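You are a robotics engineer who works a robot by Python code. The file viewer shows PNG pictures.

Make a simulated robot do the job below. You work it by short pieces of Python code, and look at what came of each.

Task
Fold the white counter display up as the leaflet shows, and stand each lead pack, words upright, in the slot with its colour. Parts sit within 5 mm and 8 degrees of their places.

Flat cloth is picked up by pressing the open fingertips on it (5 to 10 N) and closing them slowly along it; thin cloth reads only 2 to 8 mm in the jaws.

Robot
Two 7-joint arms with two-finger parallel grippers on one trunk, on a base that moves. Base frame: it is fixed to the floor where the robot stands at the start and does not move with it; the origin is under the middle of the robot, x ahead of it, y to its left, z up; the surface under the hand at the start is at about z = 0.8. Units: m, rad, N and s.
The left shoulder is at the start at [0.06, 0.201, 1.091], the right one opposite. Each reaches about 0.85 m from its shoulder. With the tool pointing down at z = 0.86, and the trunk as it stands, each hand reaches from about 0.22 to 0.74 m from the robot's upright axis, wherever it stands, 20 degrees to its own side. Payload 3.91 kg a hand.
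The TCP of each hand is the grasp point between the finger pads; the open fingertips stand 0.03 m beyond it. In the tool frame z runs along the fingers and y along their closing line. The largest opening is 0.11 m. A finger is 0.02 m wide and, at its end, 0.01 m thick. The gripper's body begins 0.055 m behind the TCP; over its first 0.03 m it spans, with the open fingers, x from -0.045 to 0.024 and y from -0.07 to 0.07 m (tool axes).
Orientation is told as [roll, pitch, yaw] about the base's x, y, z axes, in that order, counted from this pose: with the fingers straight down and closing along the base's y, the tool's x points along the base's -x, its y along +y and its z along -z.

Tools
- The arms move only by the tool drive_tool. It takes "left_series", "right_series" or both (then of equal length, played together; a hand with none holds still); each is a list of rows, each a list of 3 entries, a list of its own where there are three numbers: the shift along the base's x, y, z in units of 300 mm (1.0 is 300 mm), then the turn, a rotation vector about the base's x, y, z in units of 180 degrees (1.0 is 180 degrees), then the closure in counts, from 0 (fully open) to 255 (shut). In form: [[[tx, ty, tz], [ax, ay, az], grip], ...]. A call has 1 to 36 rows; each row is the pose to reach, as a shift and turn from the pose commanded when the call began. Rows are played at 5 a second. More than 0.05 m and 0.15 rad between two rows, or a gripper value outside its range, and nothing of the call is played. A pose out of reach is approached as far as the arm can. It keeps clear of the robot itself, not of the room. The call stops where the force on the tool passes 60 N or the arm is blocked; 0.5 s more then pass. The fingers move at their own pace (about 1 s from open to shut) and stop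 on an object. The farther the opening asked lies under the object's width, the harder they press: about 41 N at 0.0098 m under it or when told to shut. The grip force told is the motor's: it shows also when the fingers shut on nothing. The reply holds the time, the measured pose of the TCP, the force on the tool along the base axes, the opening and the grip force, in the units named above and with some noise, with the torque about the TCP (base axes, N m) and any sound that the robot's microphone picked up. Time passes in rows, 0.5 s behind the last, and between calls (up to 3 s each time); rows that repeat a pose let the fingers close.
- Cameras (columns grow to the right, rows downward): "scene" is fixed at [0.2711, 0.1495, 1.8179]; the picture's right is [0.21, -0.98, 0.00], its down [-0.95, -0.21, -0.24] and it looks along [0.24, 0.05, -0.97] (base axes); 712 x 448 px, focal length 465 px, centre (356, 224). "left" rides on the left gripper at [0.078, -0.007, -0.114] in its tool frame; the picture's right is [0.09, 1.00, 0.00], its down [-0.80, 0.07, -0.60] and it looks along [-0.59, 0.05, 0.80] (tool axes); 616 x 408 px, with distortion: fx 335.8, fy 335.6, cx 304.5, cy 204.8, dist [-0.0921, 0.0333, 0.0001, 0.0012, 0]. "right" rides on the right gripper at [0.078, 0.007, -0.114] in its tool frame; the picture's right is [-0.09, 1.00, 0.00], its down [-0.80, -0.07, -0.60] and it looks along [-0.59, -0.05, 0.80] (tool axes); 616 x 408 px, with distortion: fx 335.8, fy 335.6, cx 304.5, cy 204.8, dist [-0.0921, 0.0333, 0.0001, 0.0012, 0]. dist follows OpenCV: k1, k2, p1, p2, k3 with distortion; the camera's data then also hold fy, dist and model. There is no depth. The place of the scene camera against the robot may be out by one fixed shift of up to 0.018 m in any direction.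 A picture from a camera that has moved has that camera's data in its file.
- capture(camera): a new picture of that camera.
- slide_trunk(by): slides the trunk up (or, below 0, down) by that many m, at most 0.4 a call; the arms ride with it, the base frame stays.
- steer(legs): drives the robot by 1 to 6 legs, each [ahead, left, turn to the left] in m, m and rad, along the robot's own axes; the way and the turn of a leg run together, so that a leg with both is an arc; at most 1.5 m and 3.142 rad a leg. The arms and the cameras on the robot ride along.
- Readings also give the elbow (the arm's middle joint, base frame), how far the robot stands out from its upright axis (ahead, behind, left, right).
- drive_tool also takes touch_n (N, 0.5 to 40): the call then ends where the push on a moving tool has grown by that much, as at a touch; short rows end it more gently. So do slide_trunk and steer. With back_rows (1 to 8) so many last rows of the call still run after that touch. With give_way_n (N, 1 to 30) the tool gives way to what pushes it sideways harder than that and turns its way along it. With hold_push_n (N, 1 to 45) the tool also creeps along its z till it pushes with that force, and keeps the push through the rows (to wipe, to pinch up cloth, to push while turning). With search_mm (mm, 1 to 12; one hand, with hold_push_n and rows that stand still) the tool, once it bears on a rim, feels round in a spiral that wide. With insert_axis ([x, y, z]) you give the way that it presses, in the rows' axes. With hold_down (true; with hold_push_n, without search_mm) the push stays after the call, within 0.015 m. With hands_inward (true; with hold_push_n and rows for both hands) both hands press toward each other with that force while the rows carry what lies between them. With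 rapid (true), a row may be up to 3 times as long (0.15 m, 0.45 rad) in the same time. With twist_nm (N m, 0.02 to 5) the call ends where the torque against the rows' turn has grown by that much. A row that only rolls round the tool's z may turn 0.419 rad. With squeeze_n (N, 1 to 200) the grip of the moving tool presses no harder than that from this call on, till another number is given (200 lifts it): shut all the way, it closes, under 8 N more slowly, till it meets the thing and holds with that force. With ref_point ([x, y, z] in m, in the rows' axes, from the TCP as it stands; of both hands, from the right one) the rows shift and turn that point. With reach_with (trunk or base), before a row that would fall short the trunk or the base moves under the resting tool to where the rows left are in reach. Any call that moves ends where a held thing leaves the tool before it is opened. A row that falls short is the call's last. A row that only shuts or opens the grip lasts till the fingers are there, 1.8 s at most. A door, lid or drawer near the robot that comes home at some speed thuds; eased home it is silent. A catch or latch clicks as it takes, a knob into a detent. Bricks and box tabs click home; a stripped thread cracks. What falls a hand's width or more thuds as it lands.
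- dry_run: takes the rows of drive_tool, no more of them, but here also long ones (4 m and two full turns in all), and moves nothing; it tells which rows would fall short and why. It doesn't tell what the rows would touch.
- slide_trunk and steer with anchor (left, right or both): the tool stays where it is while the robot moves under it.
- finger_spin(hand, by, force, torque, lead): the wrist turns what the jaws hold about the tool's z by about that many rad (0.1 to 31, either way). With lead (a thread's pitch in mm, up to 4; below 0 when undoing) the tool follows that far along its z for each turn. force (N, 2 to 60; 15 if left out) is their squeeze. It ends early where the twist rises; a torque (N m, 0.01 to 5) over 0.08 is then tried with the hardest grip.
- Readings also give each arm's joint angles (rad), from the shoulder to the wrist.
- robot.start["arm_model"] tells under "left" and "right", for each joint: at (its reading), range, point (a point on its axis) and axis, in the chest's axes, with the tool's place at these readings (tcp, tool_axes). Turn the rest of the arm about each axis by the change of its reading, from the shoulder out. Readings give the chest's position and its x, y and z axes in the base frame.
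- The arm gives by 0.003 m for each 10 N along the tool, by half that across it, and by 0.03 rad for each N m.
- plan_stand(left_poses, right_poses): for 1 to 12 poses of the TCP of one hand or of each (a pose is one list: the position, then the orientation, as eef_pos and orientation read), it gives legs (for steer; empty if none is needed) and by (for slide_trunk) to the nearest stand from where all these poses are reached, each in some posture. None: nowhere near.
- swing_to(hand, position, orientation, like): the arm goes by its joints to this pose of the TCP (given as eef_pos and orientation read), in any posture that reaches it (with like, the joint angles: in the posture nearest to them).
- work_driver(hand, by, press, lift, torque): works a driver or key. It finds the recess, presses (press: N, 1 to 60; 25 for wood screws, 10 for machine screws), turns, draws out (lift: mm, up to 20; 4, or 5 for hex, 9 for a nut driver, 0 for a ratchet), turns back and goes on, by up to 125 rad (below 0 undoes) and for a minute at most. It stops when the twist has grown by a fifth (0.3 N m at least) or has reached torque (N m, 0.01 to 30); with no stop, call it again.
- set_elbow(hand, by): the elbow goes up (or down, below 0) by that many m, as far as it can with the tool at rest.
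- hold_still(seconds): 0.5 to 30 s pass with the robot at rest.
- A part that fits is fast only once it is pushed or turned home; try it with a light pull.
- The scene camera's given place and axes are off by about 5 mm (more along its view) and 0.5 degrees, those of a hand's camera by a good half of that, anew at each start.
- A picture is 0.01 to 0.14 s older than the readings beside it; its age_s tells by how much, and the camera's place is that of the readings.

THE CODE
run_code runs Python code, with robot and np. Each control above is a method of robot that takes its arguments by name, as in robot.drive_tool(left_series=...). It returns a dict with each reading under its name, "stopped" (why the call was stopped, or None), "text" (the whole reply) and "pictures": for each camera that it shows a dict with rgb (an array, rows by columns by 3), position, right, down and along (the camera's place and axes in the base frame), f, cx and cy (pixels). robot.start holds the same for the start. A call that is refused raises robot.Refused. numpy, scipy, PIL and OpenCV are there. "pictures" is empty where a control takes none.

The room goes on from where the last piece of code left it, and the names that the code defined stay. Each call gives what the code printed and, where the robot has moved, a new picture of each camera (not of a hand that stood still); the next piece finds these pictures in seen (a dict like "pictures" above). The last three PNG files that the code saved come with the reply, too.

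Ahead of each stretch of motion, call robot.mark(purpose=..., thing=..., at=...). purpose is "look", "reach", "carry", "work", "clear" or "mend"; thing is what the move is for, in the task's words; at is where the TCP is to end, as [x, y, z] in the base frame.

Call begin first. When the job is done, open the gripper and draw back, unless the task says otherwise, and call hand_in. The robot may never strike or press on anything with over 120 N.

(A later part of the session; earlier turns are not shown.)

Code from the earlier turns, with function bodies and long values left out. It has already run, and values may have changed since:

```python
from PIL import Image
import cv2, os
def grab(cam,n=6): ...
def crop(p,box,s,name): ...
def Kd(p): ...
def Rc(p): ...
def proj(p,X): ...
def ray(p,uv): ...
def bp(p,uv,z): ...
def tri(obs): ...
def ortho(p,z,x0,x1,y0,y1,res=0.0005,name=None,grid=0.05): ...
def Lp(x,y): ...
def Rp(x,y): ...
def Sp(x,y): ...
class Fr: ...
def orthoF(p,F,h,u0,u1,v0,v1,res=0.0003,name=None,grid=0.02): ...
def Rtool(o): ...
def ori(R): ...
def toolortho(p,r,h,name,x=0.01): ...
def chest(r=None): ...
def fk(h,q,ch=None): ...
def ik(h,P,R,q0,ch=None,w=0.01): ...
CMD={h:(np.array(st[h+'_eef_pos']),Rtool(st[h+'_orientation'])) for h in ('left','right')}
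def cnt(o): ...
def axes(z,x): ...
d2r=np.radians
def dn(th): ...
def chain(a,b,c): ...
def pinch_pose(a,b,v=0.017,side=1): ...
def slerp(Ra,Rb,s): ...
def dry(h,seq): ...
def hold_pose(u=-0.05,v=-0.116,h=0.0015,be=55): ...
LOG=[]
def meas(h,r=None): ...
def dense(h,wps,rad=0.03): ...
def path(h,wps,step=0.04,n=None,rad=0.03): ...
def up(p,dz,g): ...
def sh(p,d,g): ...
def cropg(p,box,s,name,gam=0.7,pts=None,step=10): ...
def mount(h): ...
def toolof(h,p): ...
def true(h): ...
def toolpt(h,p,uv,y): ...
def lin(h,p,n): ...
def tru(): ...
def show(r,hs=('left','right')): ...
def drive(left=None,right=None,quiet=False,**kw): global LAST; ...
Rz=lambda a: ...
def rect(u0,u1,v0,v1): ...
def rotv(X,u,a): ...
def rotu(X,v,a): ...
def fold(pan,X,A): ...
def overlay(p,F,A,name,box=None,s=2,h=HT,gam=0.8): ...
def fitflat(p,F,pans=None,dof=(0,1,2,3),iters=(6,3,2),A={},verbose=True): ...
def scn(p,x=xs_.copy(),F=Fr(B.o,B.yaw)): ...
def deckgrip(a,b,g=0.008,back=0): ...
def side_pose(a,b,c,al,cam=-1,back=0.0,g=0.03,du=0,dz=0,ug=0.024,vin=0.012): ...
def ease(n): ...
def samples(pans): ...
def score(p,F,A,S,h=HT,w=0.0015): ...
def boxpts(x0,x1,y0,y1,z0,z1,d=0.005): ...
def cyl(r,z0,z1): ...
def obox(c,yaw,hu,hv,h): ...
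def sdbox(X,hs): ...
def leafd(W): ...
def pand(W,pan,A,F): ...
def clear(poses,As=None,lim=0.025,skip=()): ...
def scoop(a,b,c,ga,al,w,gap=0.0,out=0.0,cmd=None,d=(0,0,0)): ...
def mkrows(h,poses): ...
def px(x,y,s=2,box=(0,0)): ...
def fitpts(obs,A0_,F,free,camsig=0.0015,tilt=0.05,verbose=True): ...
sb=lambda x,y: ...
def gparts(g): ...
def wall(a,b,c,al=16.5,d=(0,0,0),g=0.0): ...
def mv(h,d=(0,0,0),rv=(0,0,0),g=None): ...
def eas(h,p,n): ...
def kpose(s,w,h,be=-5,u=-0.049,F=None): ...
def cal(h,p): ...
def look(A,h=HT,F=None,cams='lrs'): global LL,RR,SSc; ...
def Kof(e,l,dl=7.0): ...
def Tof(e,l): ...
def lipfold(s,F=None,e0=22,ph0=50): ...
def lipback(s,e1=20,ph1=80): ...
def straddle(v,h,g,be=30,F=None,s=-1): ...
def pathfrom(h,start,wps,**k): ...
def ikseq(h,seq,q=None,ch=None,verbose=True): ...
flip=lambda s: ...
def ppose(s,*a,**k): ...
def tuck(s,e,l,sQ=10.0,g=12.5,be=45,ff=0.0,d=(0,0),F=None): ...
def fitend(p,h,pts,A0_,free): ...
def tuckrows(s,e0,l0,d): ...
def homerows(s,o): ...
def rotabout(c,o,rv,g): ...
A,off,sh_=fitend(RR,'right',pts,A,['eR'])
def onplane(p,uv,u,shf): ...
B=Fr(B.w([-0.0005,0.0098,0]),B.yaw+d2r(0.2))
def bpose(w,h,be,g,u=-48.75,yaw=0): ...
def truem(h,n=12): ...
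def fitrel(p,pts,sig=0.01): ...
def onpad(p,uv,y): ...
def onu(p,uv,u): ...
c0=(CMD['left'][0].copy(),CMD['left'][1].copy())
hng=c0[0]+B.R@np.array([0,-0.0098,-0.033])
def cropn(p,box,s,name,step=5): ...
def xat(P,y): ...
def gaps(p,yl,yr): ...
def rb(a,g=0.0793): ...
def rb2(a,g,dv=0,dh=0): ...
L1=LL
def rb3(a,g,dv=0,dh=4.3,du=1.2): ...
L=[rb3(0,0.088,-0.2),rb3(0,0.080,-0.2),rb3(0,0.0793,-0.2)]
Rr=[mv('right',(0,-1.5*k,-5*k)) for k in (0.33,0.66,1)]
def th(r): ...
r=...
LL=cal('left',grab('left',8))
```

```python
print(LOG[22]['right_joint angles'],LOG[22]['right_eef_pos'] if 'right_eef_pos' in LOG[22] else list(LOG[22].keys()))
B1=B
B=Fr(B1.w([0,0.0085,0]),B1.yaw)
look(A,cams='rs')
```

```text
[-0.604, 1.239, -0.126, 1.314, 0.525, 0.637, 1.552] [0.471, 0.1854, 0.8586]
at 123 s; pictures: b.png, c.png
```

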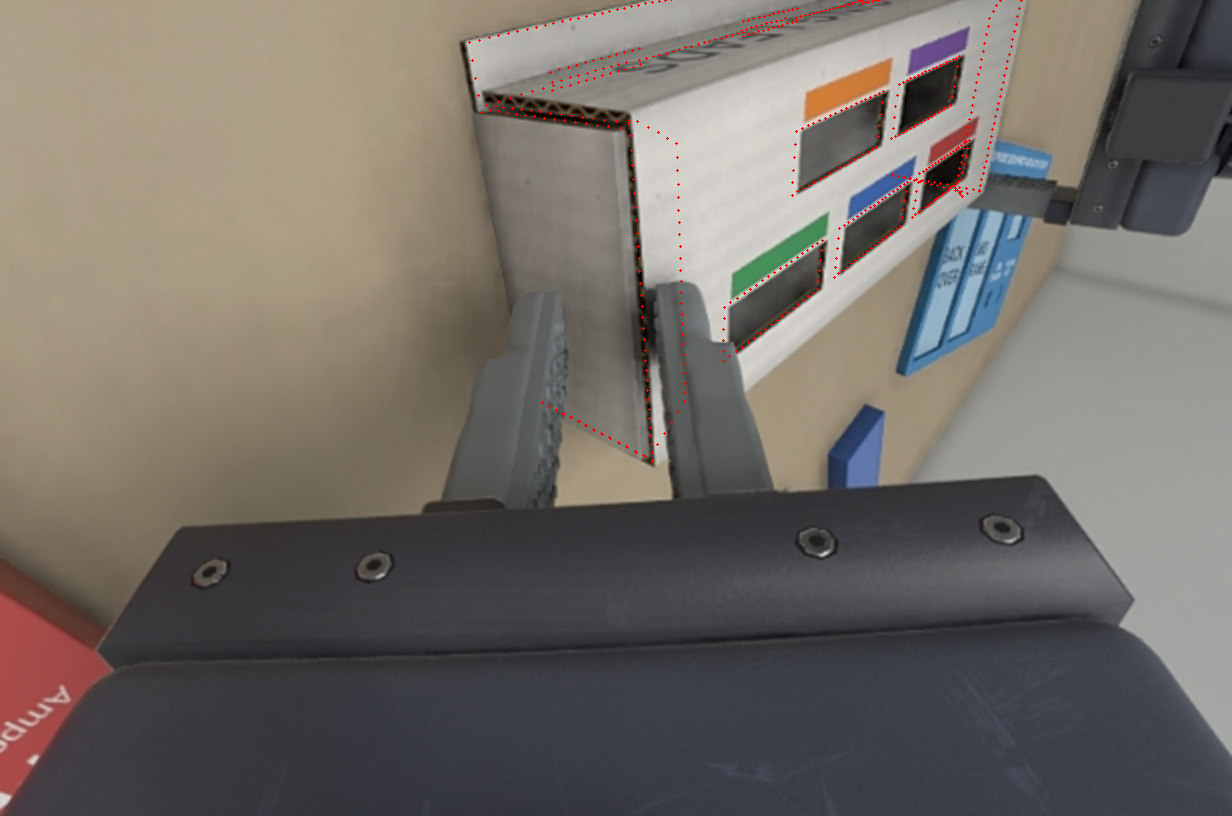

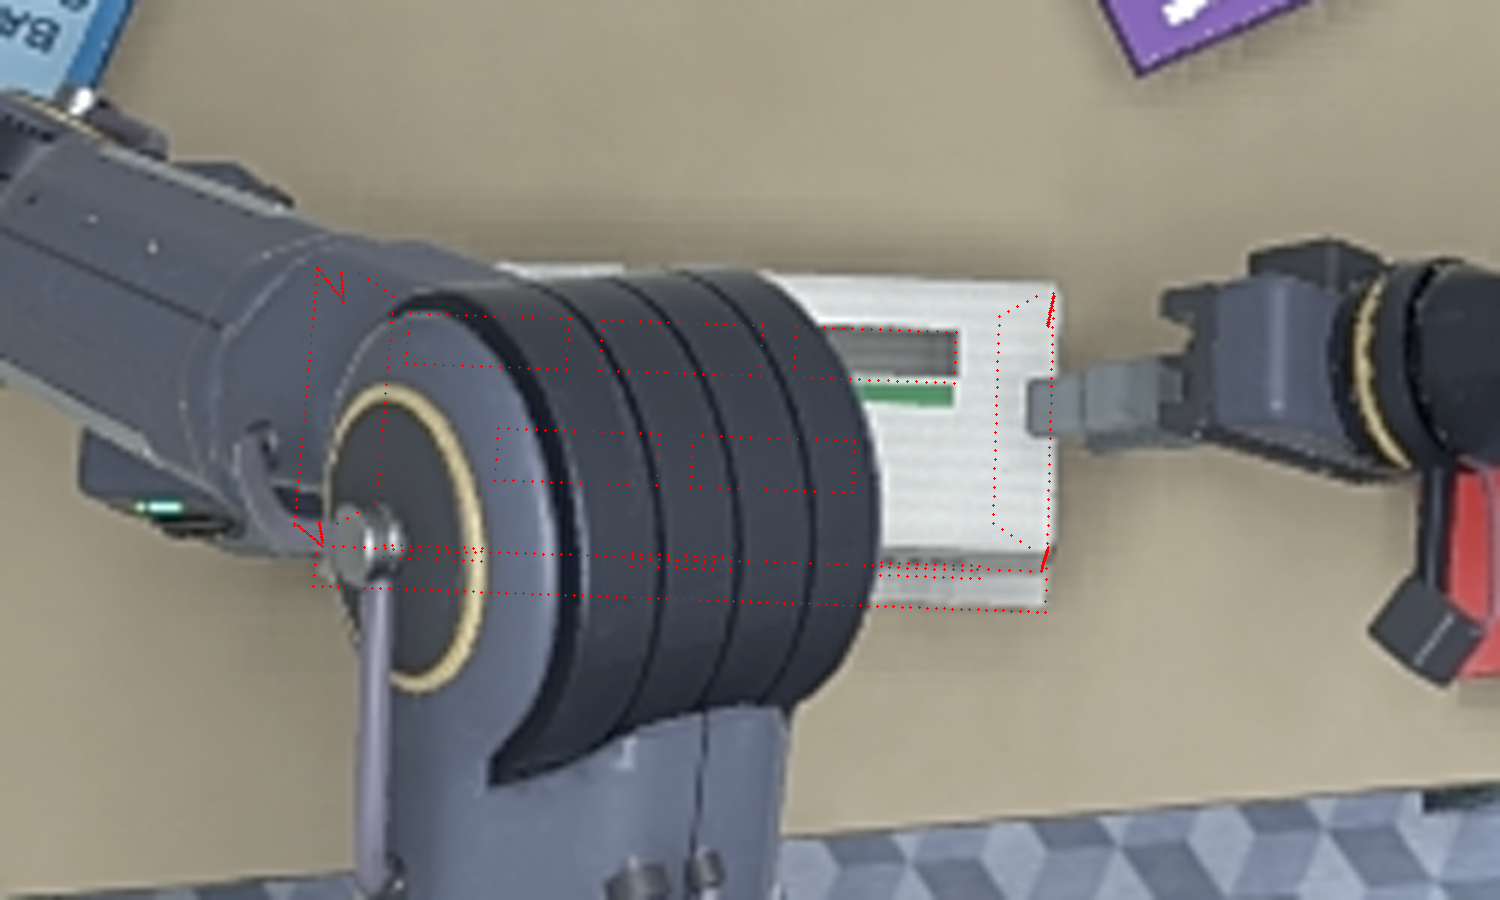

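```python
B=Fr(B1.w([0.0008,0.0075,0]),B1.yaw+d2r(0.2))
s1=straddle(-0.108,0.024,0.109,be=30); s0=(s1[0]-0.04*s1[1][:,2],s1[1],0.109)
a0=mv('right',(0,1,9))
a1=mv('right',(0,-10,26))
am=((a1[0]+s0[0])/2+np.array([0,0,0.004]),slerp(a1[1],s0[1],0.6),0.10)
wp=[a1,am,s0,s1]
rows=[mv('right',(0,0.4,2)),mv('right',(0,0.8,5)),a0]+pathfrom('right',a0,wp,step=0.04,rad=0.015)
clear(pathfrom('right',a0,wp,step=0.005,rad=0.015)[4:],A); print(len(rows))
qs=ikseq('right',rows,verbose=False); print(qs[-1].round(2)); print(dry('right',rows)['text'])
```

```text
clear: {'fing/deck': (6.3, 96), 'fing/endR': (8.8, 100), 'fing/lipR': (8.8, 98), 'fing/back': (6.0, 97), 'fing/front': (5.9, 97), 'fing/floor': (16.2, 105), 'fing/table': (18.8, 105)}
19
[-0.53  1.22 -0.14  1.35  0.55  0.64  1.44]
every row is in reach
at 123 s; pictures: scene
```

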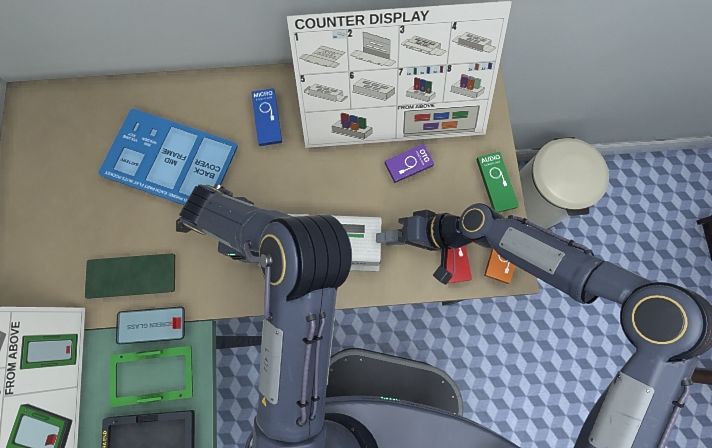

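```python
robot.mark(purpose='mend',thing='counter display (hold it while the left end is drawn out)',at=list(map(float,s1[0])))
L=[rb3(a,0.0793,dv) for a,dv in ((6.6,12.5),(6,9.5),(5,8),(3.5,7.8),(2,7.8),(1,7.8))]
r=drive(left=L,right=[mv('right',(0,0.2,0.7))]+rows+[(s1[0],s1[1],0.099),(s1[0],s1[1],0.0868)],squeeze_n=200)
look(A,cams='lr')
```

```text
t 127.9 stopped: None {'left_mean force': [0.35, -0.48, 2.95], 'right_mean force': [-0.5, 0.74, 1.22]}
  left tcpB [-48.4 141.9  37.4] err [-0.3 -0.4  1.1] rot [-0.002 -0.003  0.001] F [ 0.2 -1.2  3.7] T [-0.066  0.144  0.   ] open 0.0881 g 36.4 q [-0.2   1.1  -1.18  1.7  -2.11 -0.87  0.48]
  right tcpB [ -48.3 -125.5   51.1] err [ 0.9 -2.5  1.1] rot [-0.003  0.002  0.001] F [-1.   0.4  1.4] T [ 0.006 -0.021 -0.1  ] open 0.0962 g 38.9 q [-0.53  1.21 -0.14  1.37  0.55  0.65  1.44]
at 128 s; pictures: scene, right, left, a.png, b.png
```

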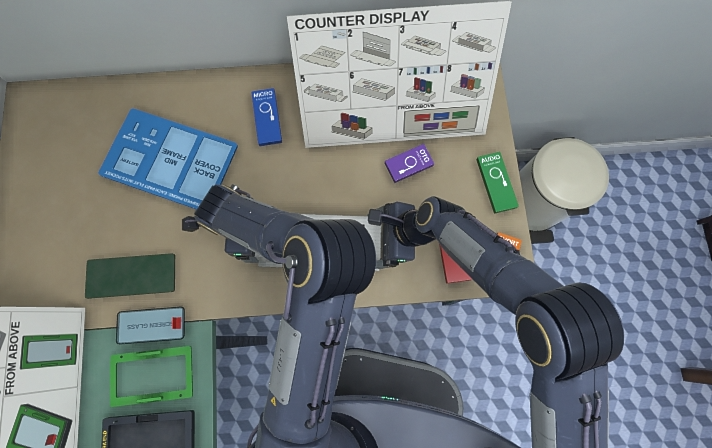

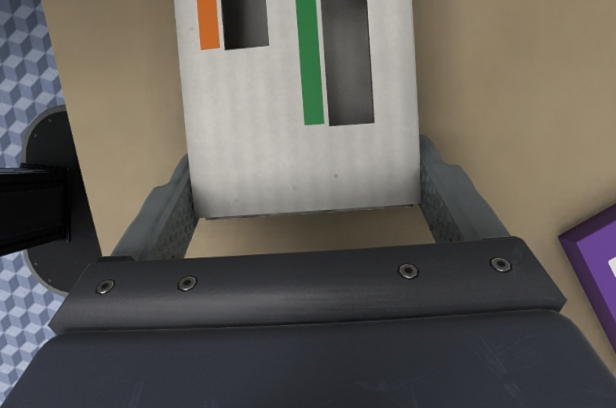

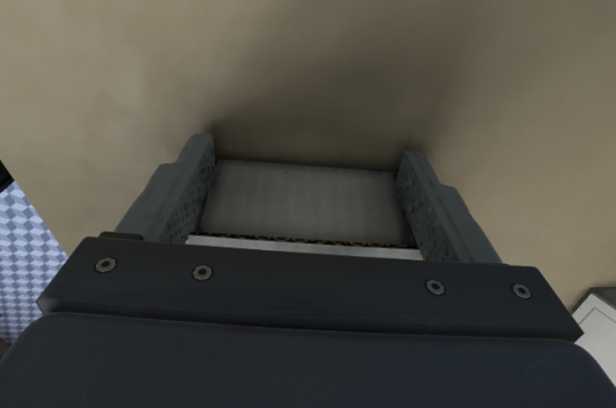

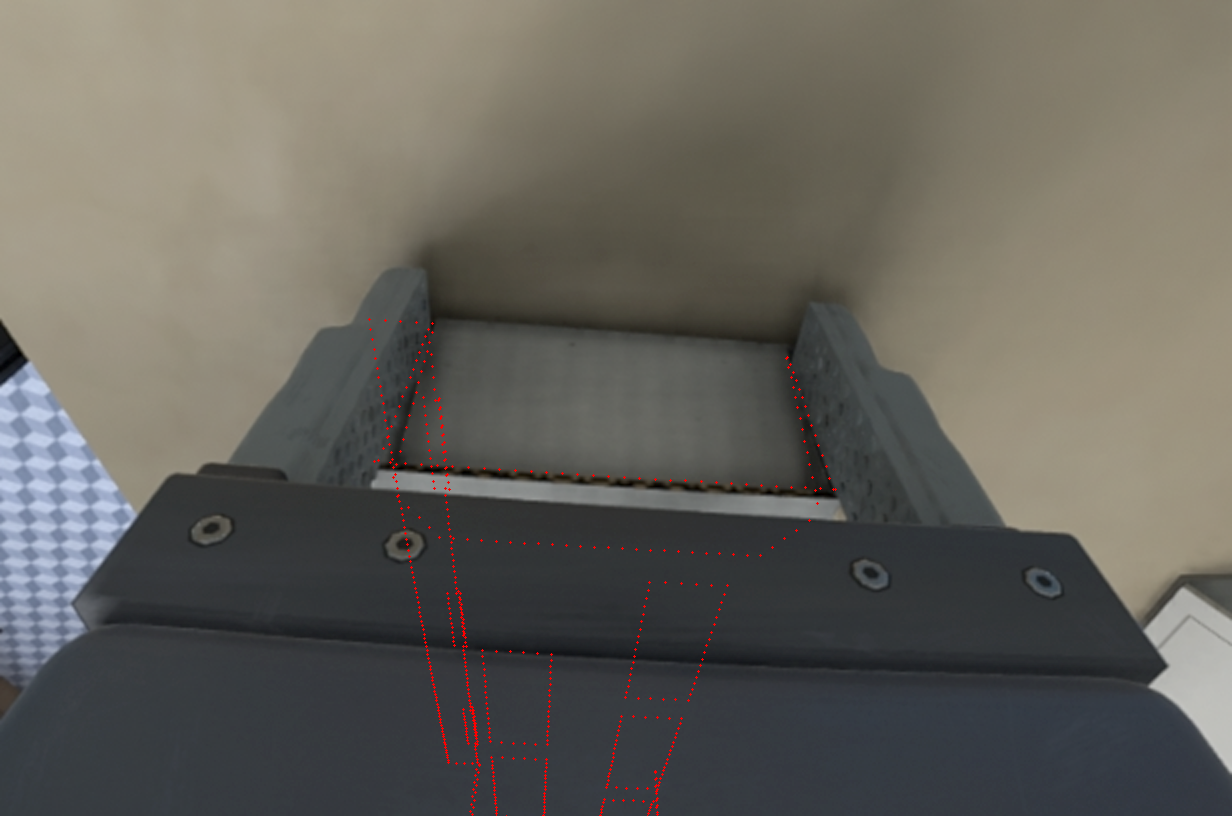

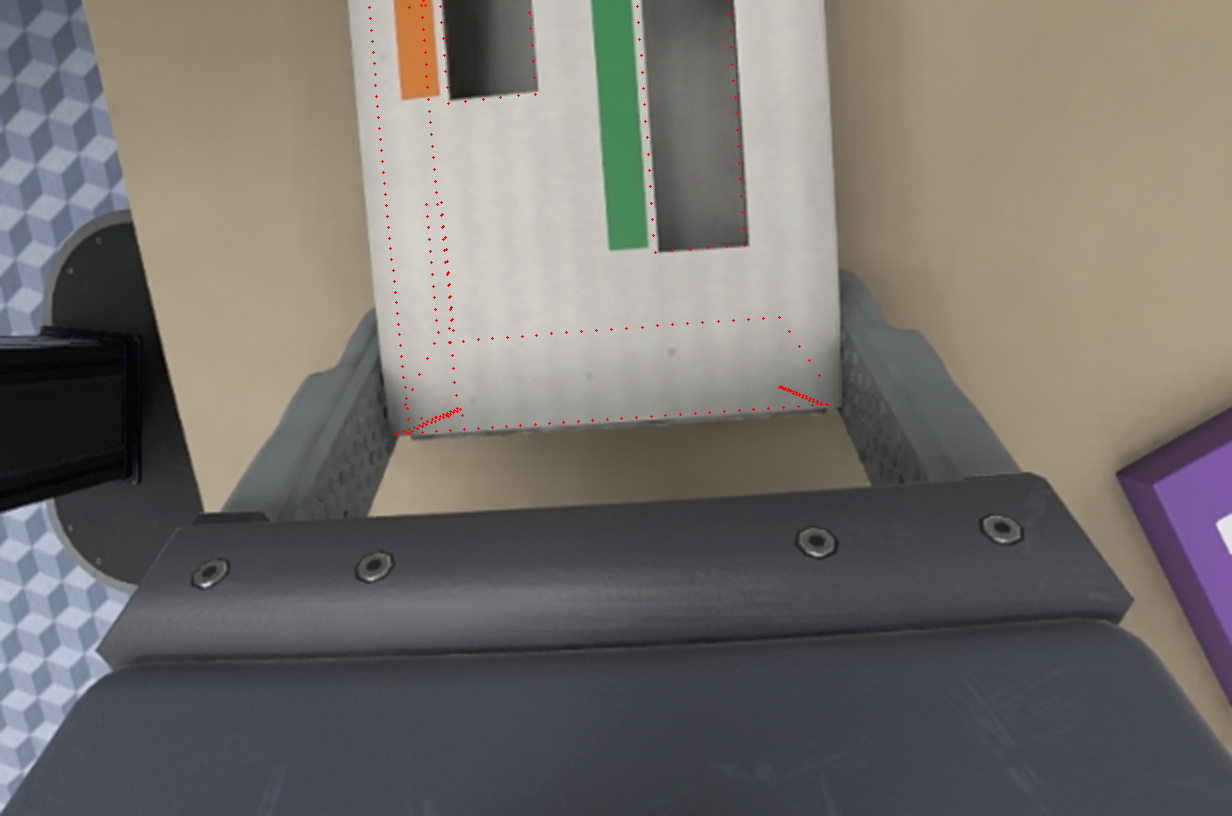

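```python
r0=(CMD['right'][0].copy(),CMD['right'][1].copy(),0.0868)
def rr(dv): return (r0[0]+B.R@np.array([0,dv,0])/1000,r0[1],r0[2])
seq=((1,2),(1,4.5),(1.3,7),(2.2,8.7),(3.5,9.2),(4.5,9.3))
r=drive(left=[rb3(a,0.0793,7.8+d) for a,d in seq],right=[rr(-d) for a,d in seq])
print('hinge torque',th(r))
LL=cal('left',grab('left',8))
cropn(LL,(170,150,235,250),10,'a.png'); cropn(LL,(380,165,440,262),10,'b.png')
```

```text
t 129.3 stopped: None {}
  left tcpB [-47.9 143.3  37.3] err [  0.2 -10.3   1.8] rot [-0.024 -0.001 -0.007] F [ -1.5 -18.8   4.9] T [-0.54  -0.128 -0.08 ] open 0.0881 g 36.0 q [-0.14  1.08 -1.14  1.67 -2.1  -0.94  0.44]
  right tcpB [ -50.3 -125.6   51.2] err [-1.1  6.7  1.2] rot [ 0.002  0.002 -0.002] F [ 1.5 18.9  0.4] T [-0.225  0.05  -0.18 ] open 0.0965 g 38.0 q [-0.53  1.2  -0.14  1.38  0.56  0.64  1.43]
hinge torque 0.19616166856021294
at 129 s; pictures: scene, left, a.png, b.png
```

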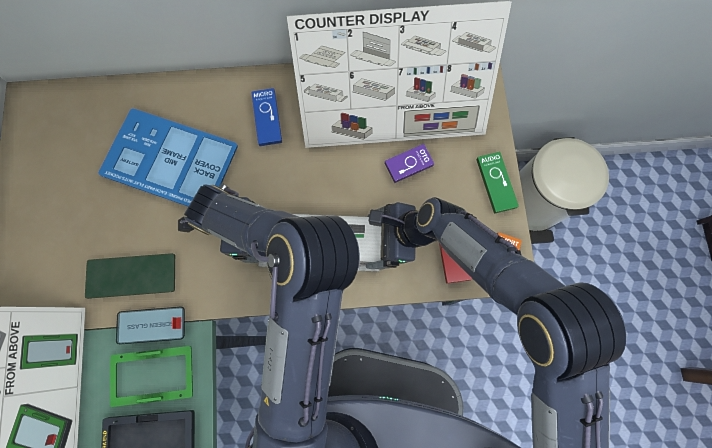

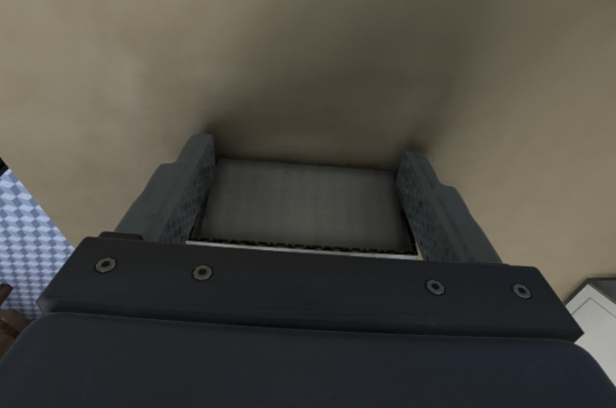

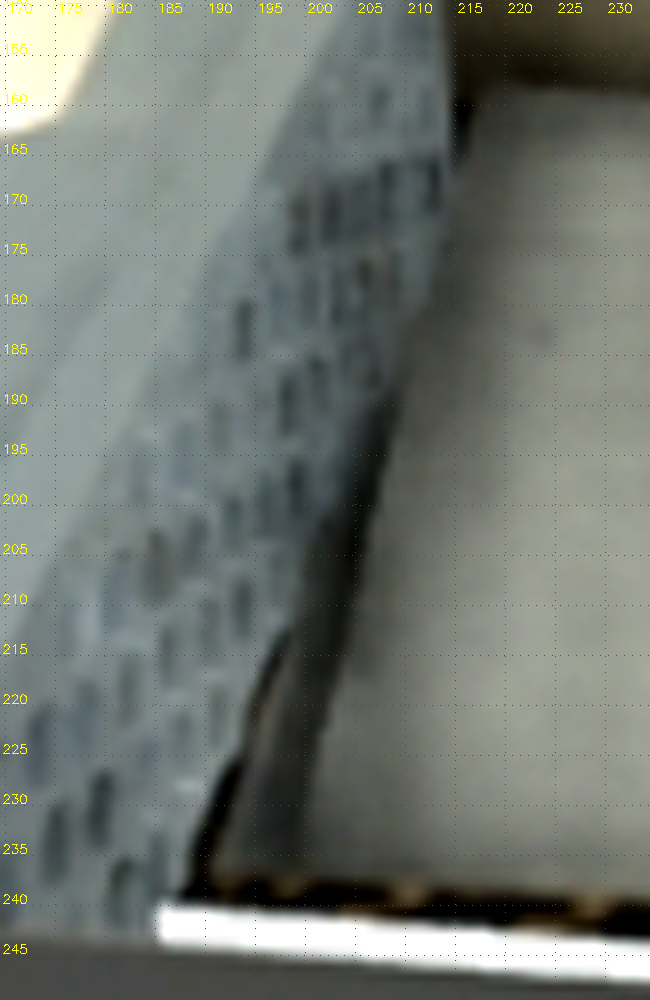

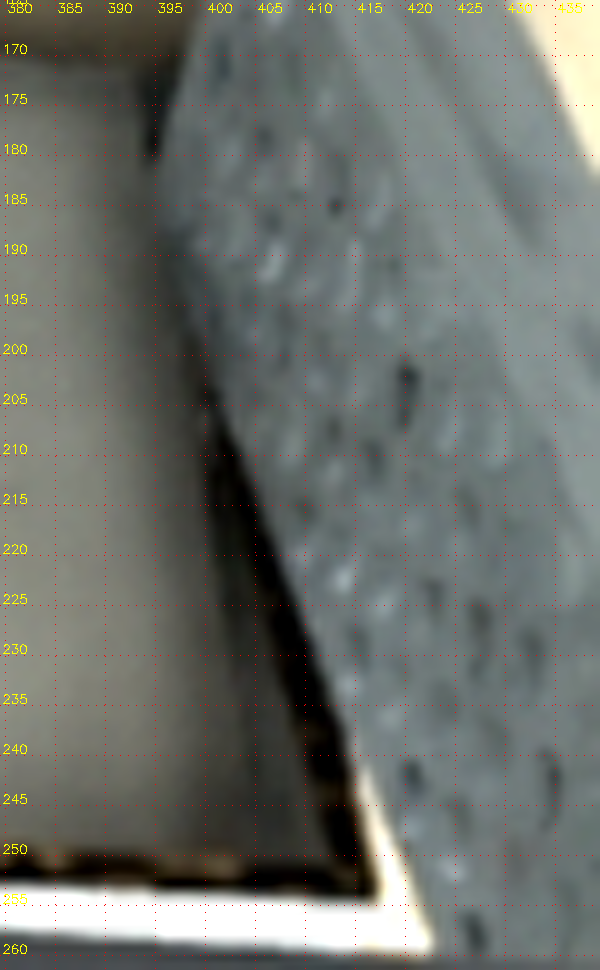

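```python
seq=((4.3,11),(4.1,12.7),(4.4,14),(5.2,14.3),(6,14.4))
r=drive(left=[rb3(a,0.0793,7.8+d) for a,d in seq],right=[rr(-d) for a,d in seq])
print('hinge torque',th(r)); print(r['text'][-400:])
LL=cal('left',grab('left',8))
cropn(LL,(170,150,235,250),10,'a.png'); cropn(LL,(380,165,440,262),10,'b.png')
```

```text
t 130.8 stopped: stopped in row 5 (left hand): the held thing left the tool; the commanded pose is now the measured one {}
  left tcpB [-48.  159.2  33.8] err [0. 0. 0.] rot [0. 0. 0.] F [ 0.  -1.   0.2] T [0.003 0.02  0.02 ] open 0.0795 g 0.0 q [-0.1   1.08 -1.15  1.64 -2.11 -0.95  0.43]
  right tcpB [ -50.  -136.8   51.2] err [0. 0. 0.] rot [0. 0. 0.] F [0.2 0.8 0.8] T [ 0.155  0.013 -0.08 ] open 0.0964 g 38.0 q [-0.5   1.19 -0.14  1.4   0.55  0.64  1.4 ]
hinge torque 0.042571119589972076
ow a turn about the tool's z of: [1.92, -5.411]
trunk travel left (down, up): [-0.535, 0.055]
robot x, y, heading: [-0.003, 0.0003, -0.003]
stands out: [0.553, 0.287, 0.539, 0.295]
chest position: [0.0028, 0.0018, 1.0916]
chest axes: [[1.0, 0.0, -0.0024], [0.0, 1.0, -0.001], [0.0024, 0.001, 1.0]]
stopped in row 5 (left hand): the held thing left the tool; the commanded pose is now the measured one
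at 131 s; pictures: scene, right, left, a.png, b.png
```

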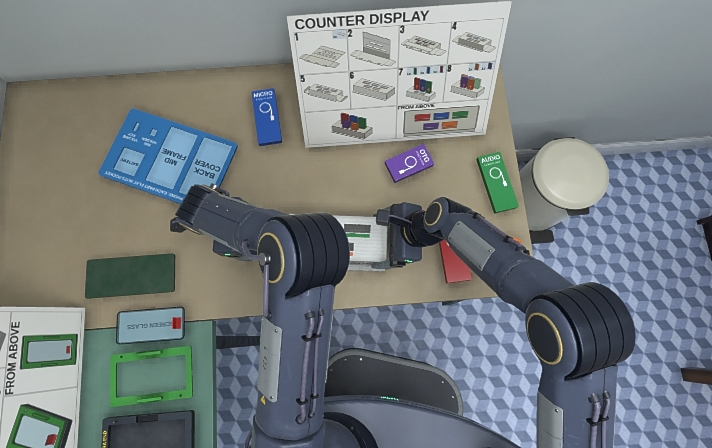

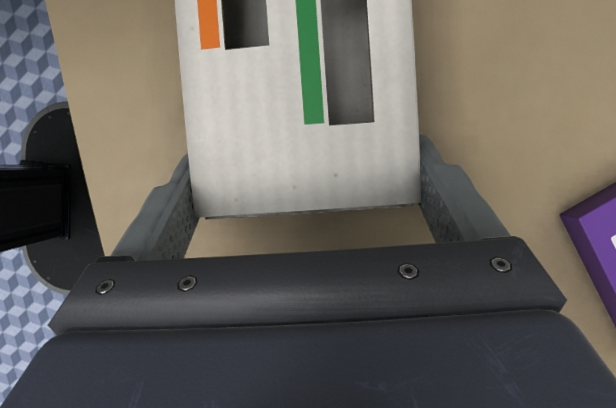

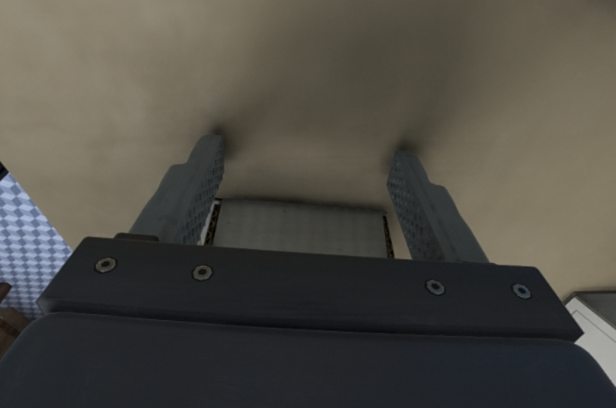

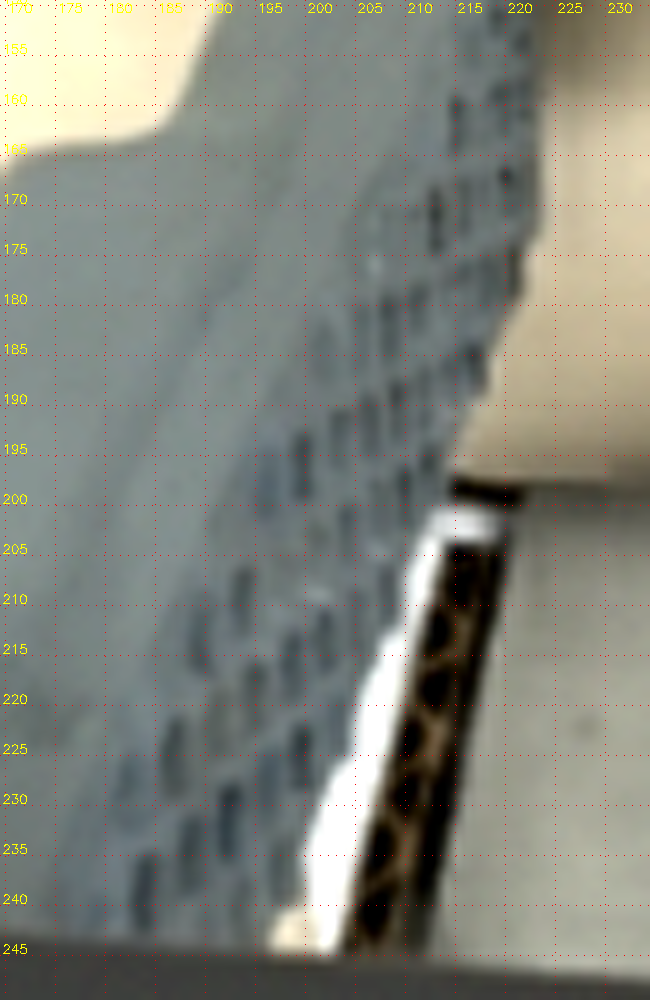

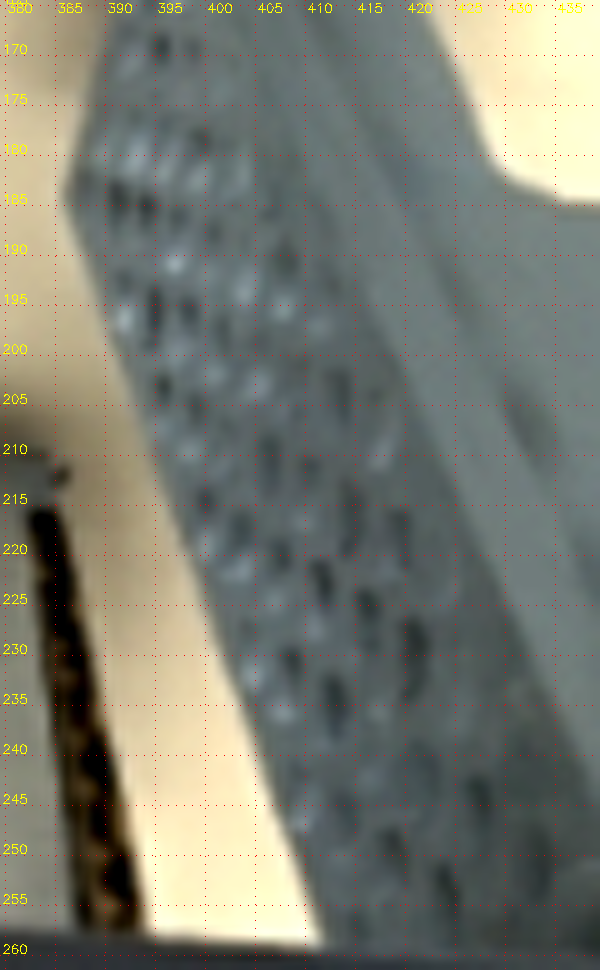

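```python
LL=cal('left',grab('left',16))
cropn(LL,(195,192,240,250),16,'a.png'); cropn(LL,(360,202,405,262),16,'b.png')
tob,tow=fitrel(LL,[((-97.5,131,2.7),(214.2,203.8)),((-0.75,131,2.8),(385.2,215.3)),((-94,133,1.2),(221.8,199.2))],sig=0.002)
gaps(LL,243,256)
print(tob(LL['tool'][0]))
```

```text
shift [  0.56 -12.97  -1.78] rot [-0.    0.    0.07] res [ 0.6 -0.3  0.   0.  -0.6  0.3]
walls 208.6 389.3
88 208.9 390.4 gaps 0.3 -1.1
90 209.6 389.5 gaps 1.0 -0.2
94 210.8 387.8 gaps 2.2 1.4
98 211.8 386.4 gaps 3.2 2.9
102 212.7 385.1 gaps 4.1 4.2
[-48.5375 172.1567  35.5762]
at 131 s; pictures: a.png, b.png
```

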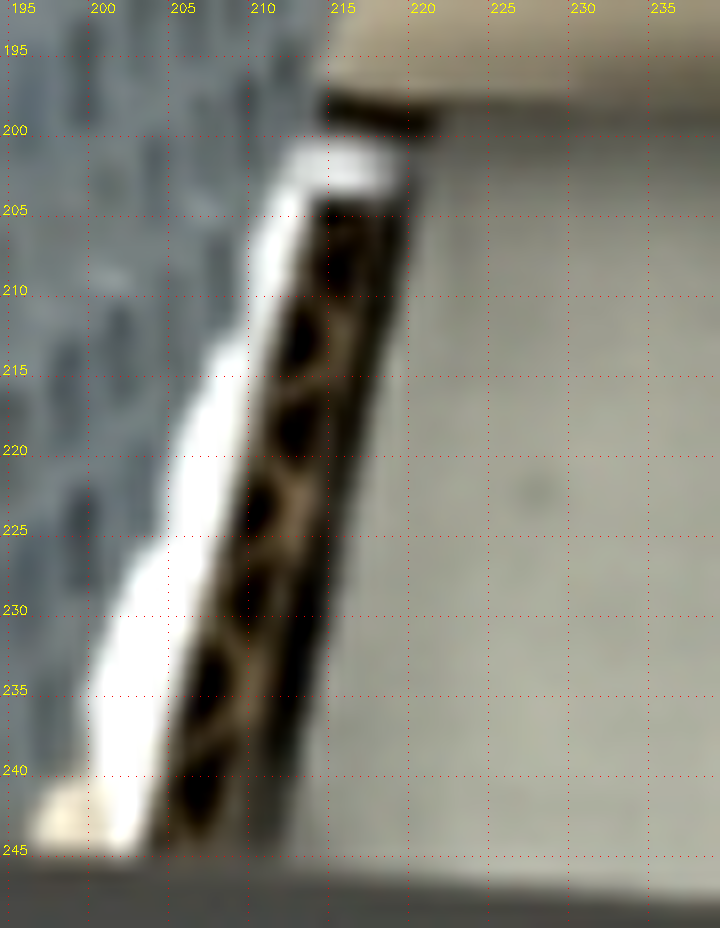

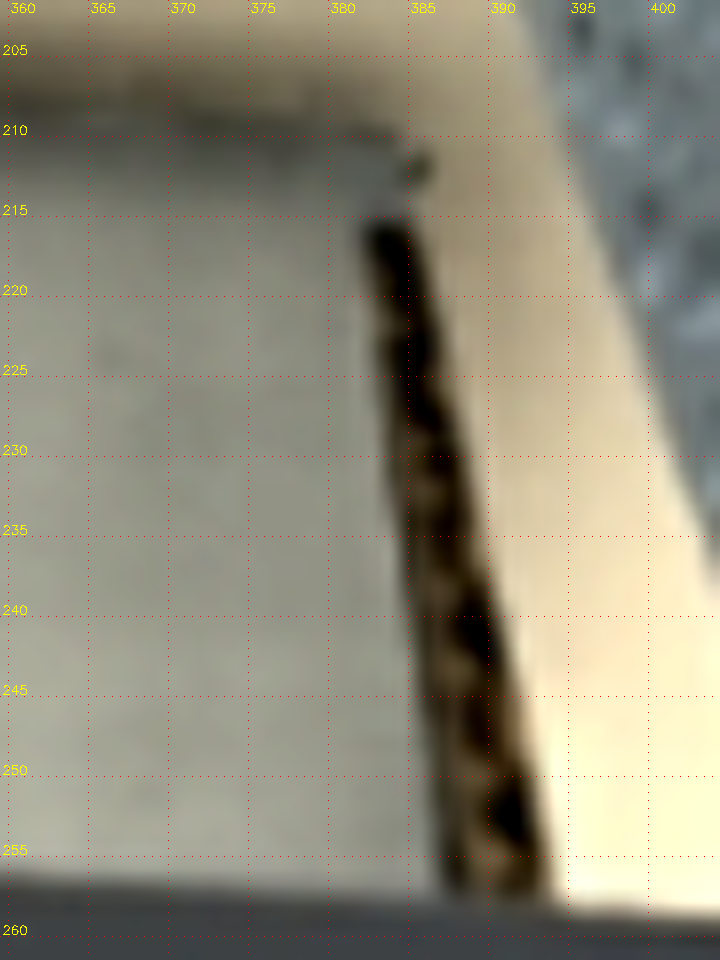

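```python
B=Fr(B.w([-0.0005,-0.0112,0]),B.yaw)
robot.mark(purpose='mend',thing='left end flap of the counter display',at=list(map(float,B.w([-0.0487,0.142,0.037]))))
Rt=bpose(0,0,1.6,0)[1]
cl=CMD['left']
def ap(k,dv): return (cl[0]+B.R@np.array([-0.3*k,dv,2.2*k])/1000,slerp(cl[1],Rt,k),0.0925)
r=drive(left=[ap(0.2,-3),ap(0.5,-10),ap(0.8,-18),ap(1,-24.5),ap(1,-28.5),ap(1,-30.8),ap(1,-32)])
LL=cal('left',grab('left',12)); L2=LL
cropn(LL,(170,155,235,250),10,'a.png'); cropn(LL,(380,170,440,262),10,'b.png')
```

```text
t 132.4 stopped: None {}
  left tcpB [-47.5 138.6  37.4] err [0.3 0.2 1.4] rot [0.005 0.002 0.   ] F [0.4 2.4 0.3] T [ 0.092  0.004 -0.05 ] open 0.0924 g 0.1 q [-0.26  1.12 -1.19  1.72 -2.11 -0.85  0.52]
  right tcpB [ -48.  -127.    50.8] err [ 1.5 -1.4 -0.4] rot [0.001 0.    0.001] F [ 1.  -2.1 -0.3] T [ 0.018 -0.013  0.03 ] open 0.0964 g 38.3 q [-0.5   1.19 -0.14  1.4   0.55  0.64  1.4 ]
at 132 s; pictures: scene, left, a.png, b.png
```

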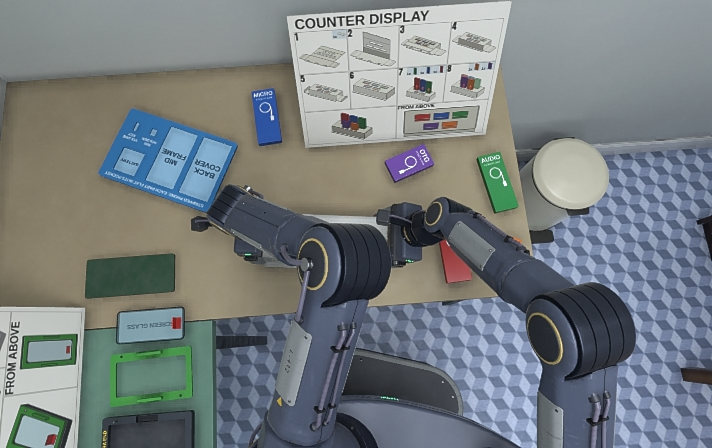

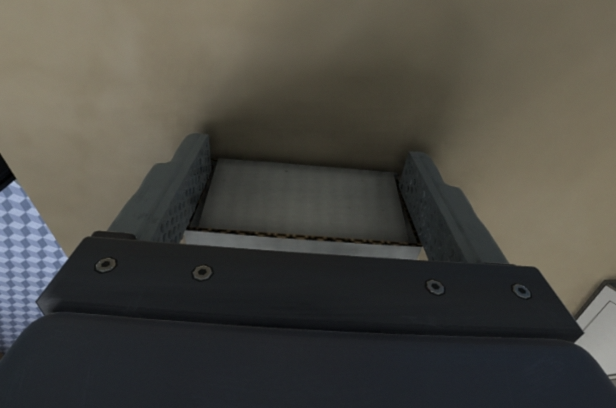

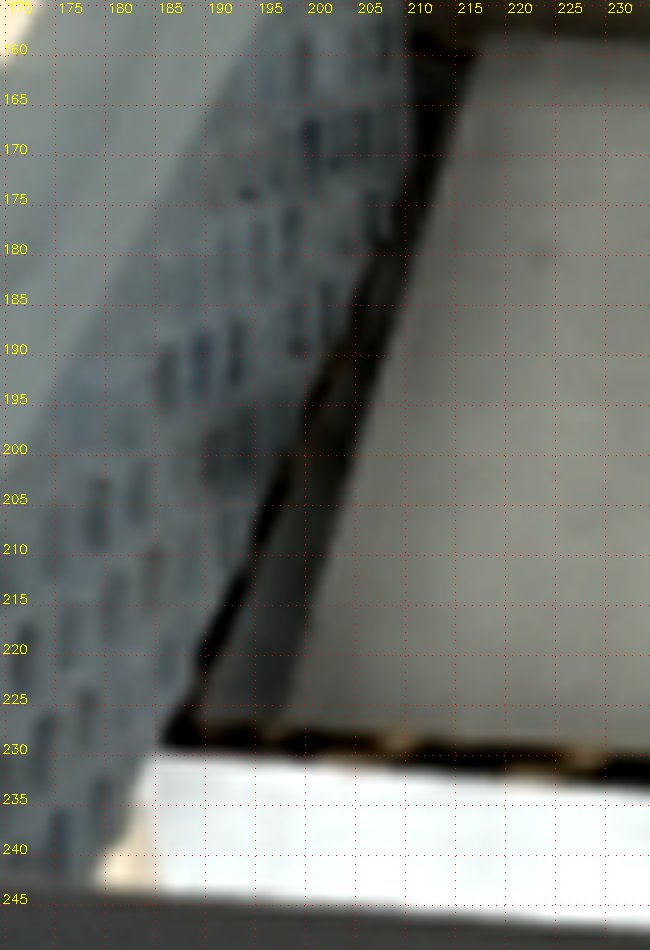

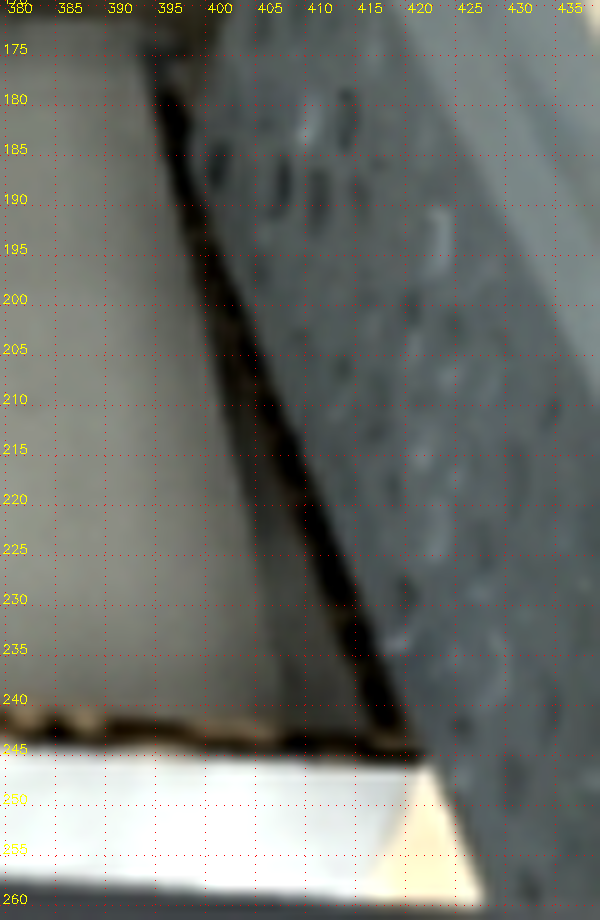

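```python
from scipy.ndimage import map_coordinates
def prof(p,x0,y0,slope,ys,xs):
    g=p['rgb'].astype(float).mean(2)
    return np.mean([map_coordinates(g,[np.full(len(xs),y0+dy),x0+xs+slope*dy],order=3) for dy in ys],0)
xs=np.arange(-14,14.01,0.25)
im=np.full((800,1130,3),255,np.uint8)
for p,col,(xl,yl),(xr,yr) in ((L1,(255,0,0),(202.5,221),(407.5,235)),(L2,(0,0,255),(199.8,220),(405.7,234))):
    for k,(x0,y0,sl) in enumerate(((xl,yl,-0.28),(xr,yr,0.25))):
        v=prof(p,x0,y0,sl,np.arange(-4,5),xs); v=v/v[-1 if k==0 else 0]
        d=np.gradient(v); m=np.abs(xs)<3; i=np.argmax(np.abs(d)*m); print(k,x0+xs[i])
        cv2.polylines(im,[np.c_[(xs+14)*40,400*(k+1)-v*330].astype(np.int32)],False,col,1)
for x in range(29): im[::6,x*40]=0
Image.fromarray(im).save('a.png')
for p,P in ((L1,[(186.2,230.3),(423.6,247.3),(219.3,158.8)]),(L2,[(183.3,229.2),(421.6,246.3),(217.3,158.2)])):
    tob,tow=fitrel(p,[((-97.5,131,52.6),P[0]),((-0.75,131,52.6),P[1]),((-93.75,133.2,1.2),P[2])],sig=0.002); print(tob(p['tool'][0]))
    gaps(p,221 if p is L1 else 220,235 if p is L1 else 234)
```

```text
0 202.75
1 405.25
0 199.55
1 406.7
shift [-1.14  1.64 -1.74] rot [ 0.04  0.08 -0.57] res [-0.7 -0.3 -0.  -0.   0.9  0.5]
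[-49.6155 142.8574  39.9413]
walls 195.4 413.5
88 194.1 417.4 gaps -1.3 -3.8
90 195.9 415.0 gaps 0.5 -1.5
94 198.9 410.9 gaps 3.5 2.6
98 201.3 407.6 gaps 5.9 6.0
102 203.3 404.7 gaps 7.9 8.8
shift [ 0.9  -3.58 -2.54] rot [ 0.05  0.09 -0.53] res [-0.8 -0.4  0.  -0.   1.   0.6]
[-48.5163 142.3697  39.9471]
walls 192.5 411.6
88 191.0 415.3 gaps -1.5 -3.8
90 192.9 413.0 gaps 0.4 -1.4
94 196.1 408.9 gaps 3.5 2.6
98 198.6 405.6 gaps 6.1 5.9
102 200.8 402.8 gaps 8.2 8.8
at 132 s; pictures: a.png
```

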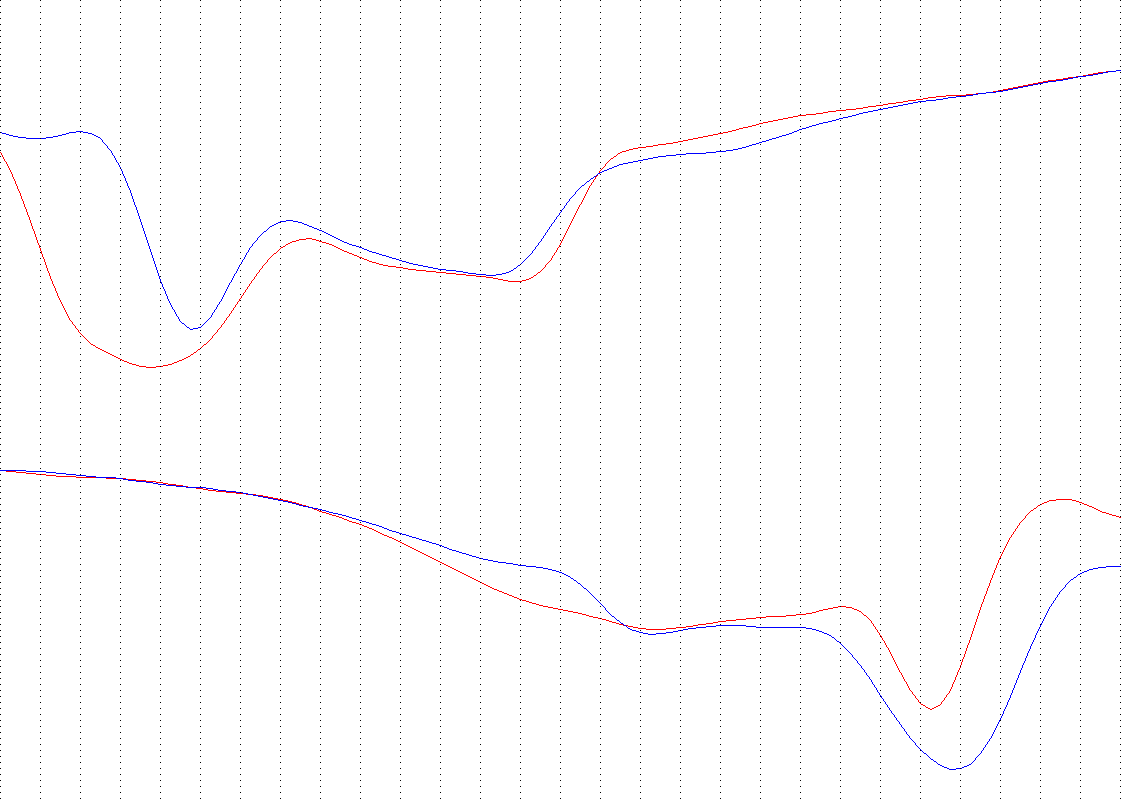

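```python
r=drive(left=[mv('left',(-0.2,-0.3,-1.6),(0,0,-0.2)),mv('left',(-0.3,-1.3,-3.0),(0,0,-0.3)),mv('left',(-0.3,-1.8,-3.0),(0,0,-0.3),g=0.088),mv('left',(-0.3,-1.8,-3.0),(0,0,-0.3),g=0.078)])
LL=cal('left',grab('left',12)); L3=LL
cropn(LL,(170,155,235,250),10,'a.png'); cropn(LL,(380,170,440,262),10,'b.png')
```

```text
t 134.0 stopped: None {}
  left tcpB [-49.8 136.5  33.6] err [-1.7 -0.1  0.6] rot [0.008 0.001 0.004] F [0.6 5.2 0.7] T [-0.101  0.058  0.15 ] open 0.0886 g 36.5 q [-0.26  1.13 -1.18  1.72 -2.1  -0.84  0.52]
  right tcpB [ -49.2 -127.9   50.8] err [ 0.3 -2.2 -0.4] rot [0.001 0.001 0.002] F [-1.1 -5.8  0.5] T [ 0.098 -0.017  0.11 ] open 0.0964 g 37.9 q [-0.5   1.19 -0.14  1.4   0.55  0.64  1.4 ]
at 134 s; pictures: scene, left, a.png, b.png
```

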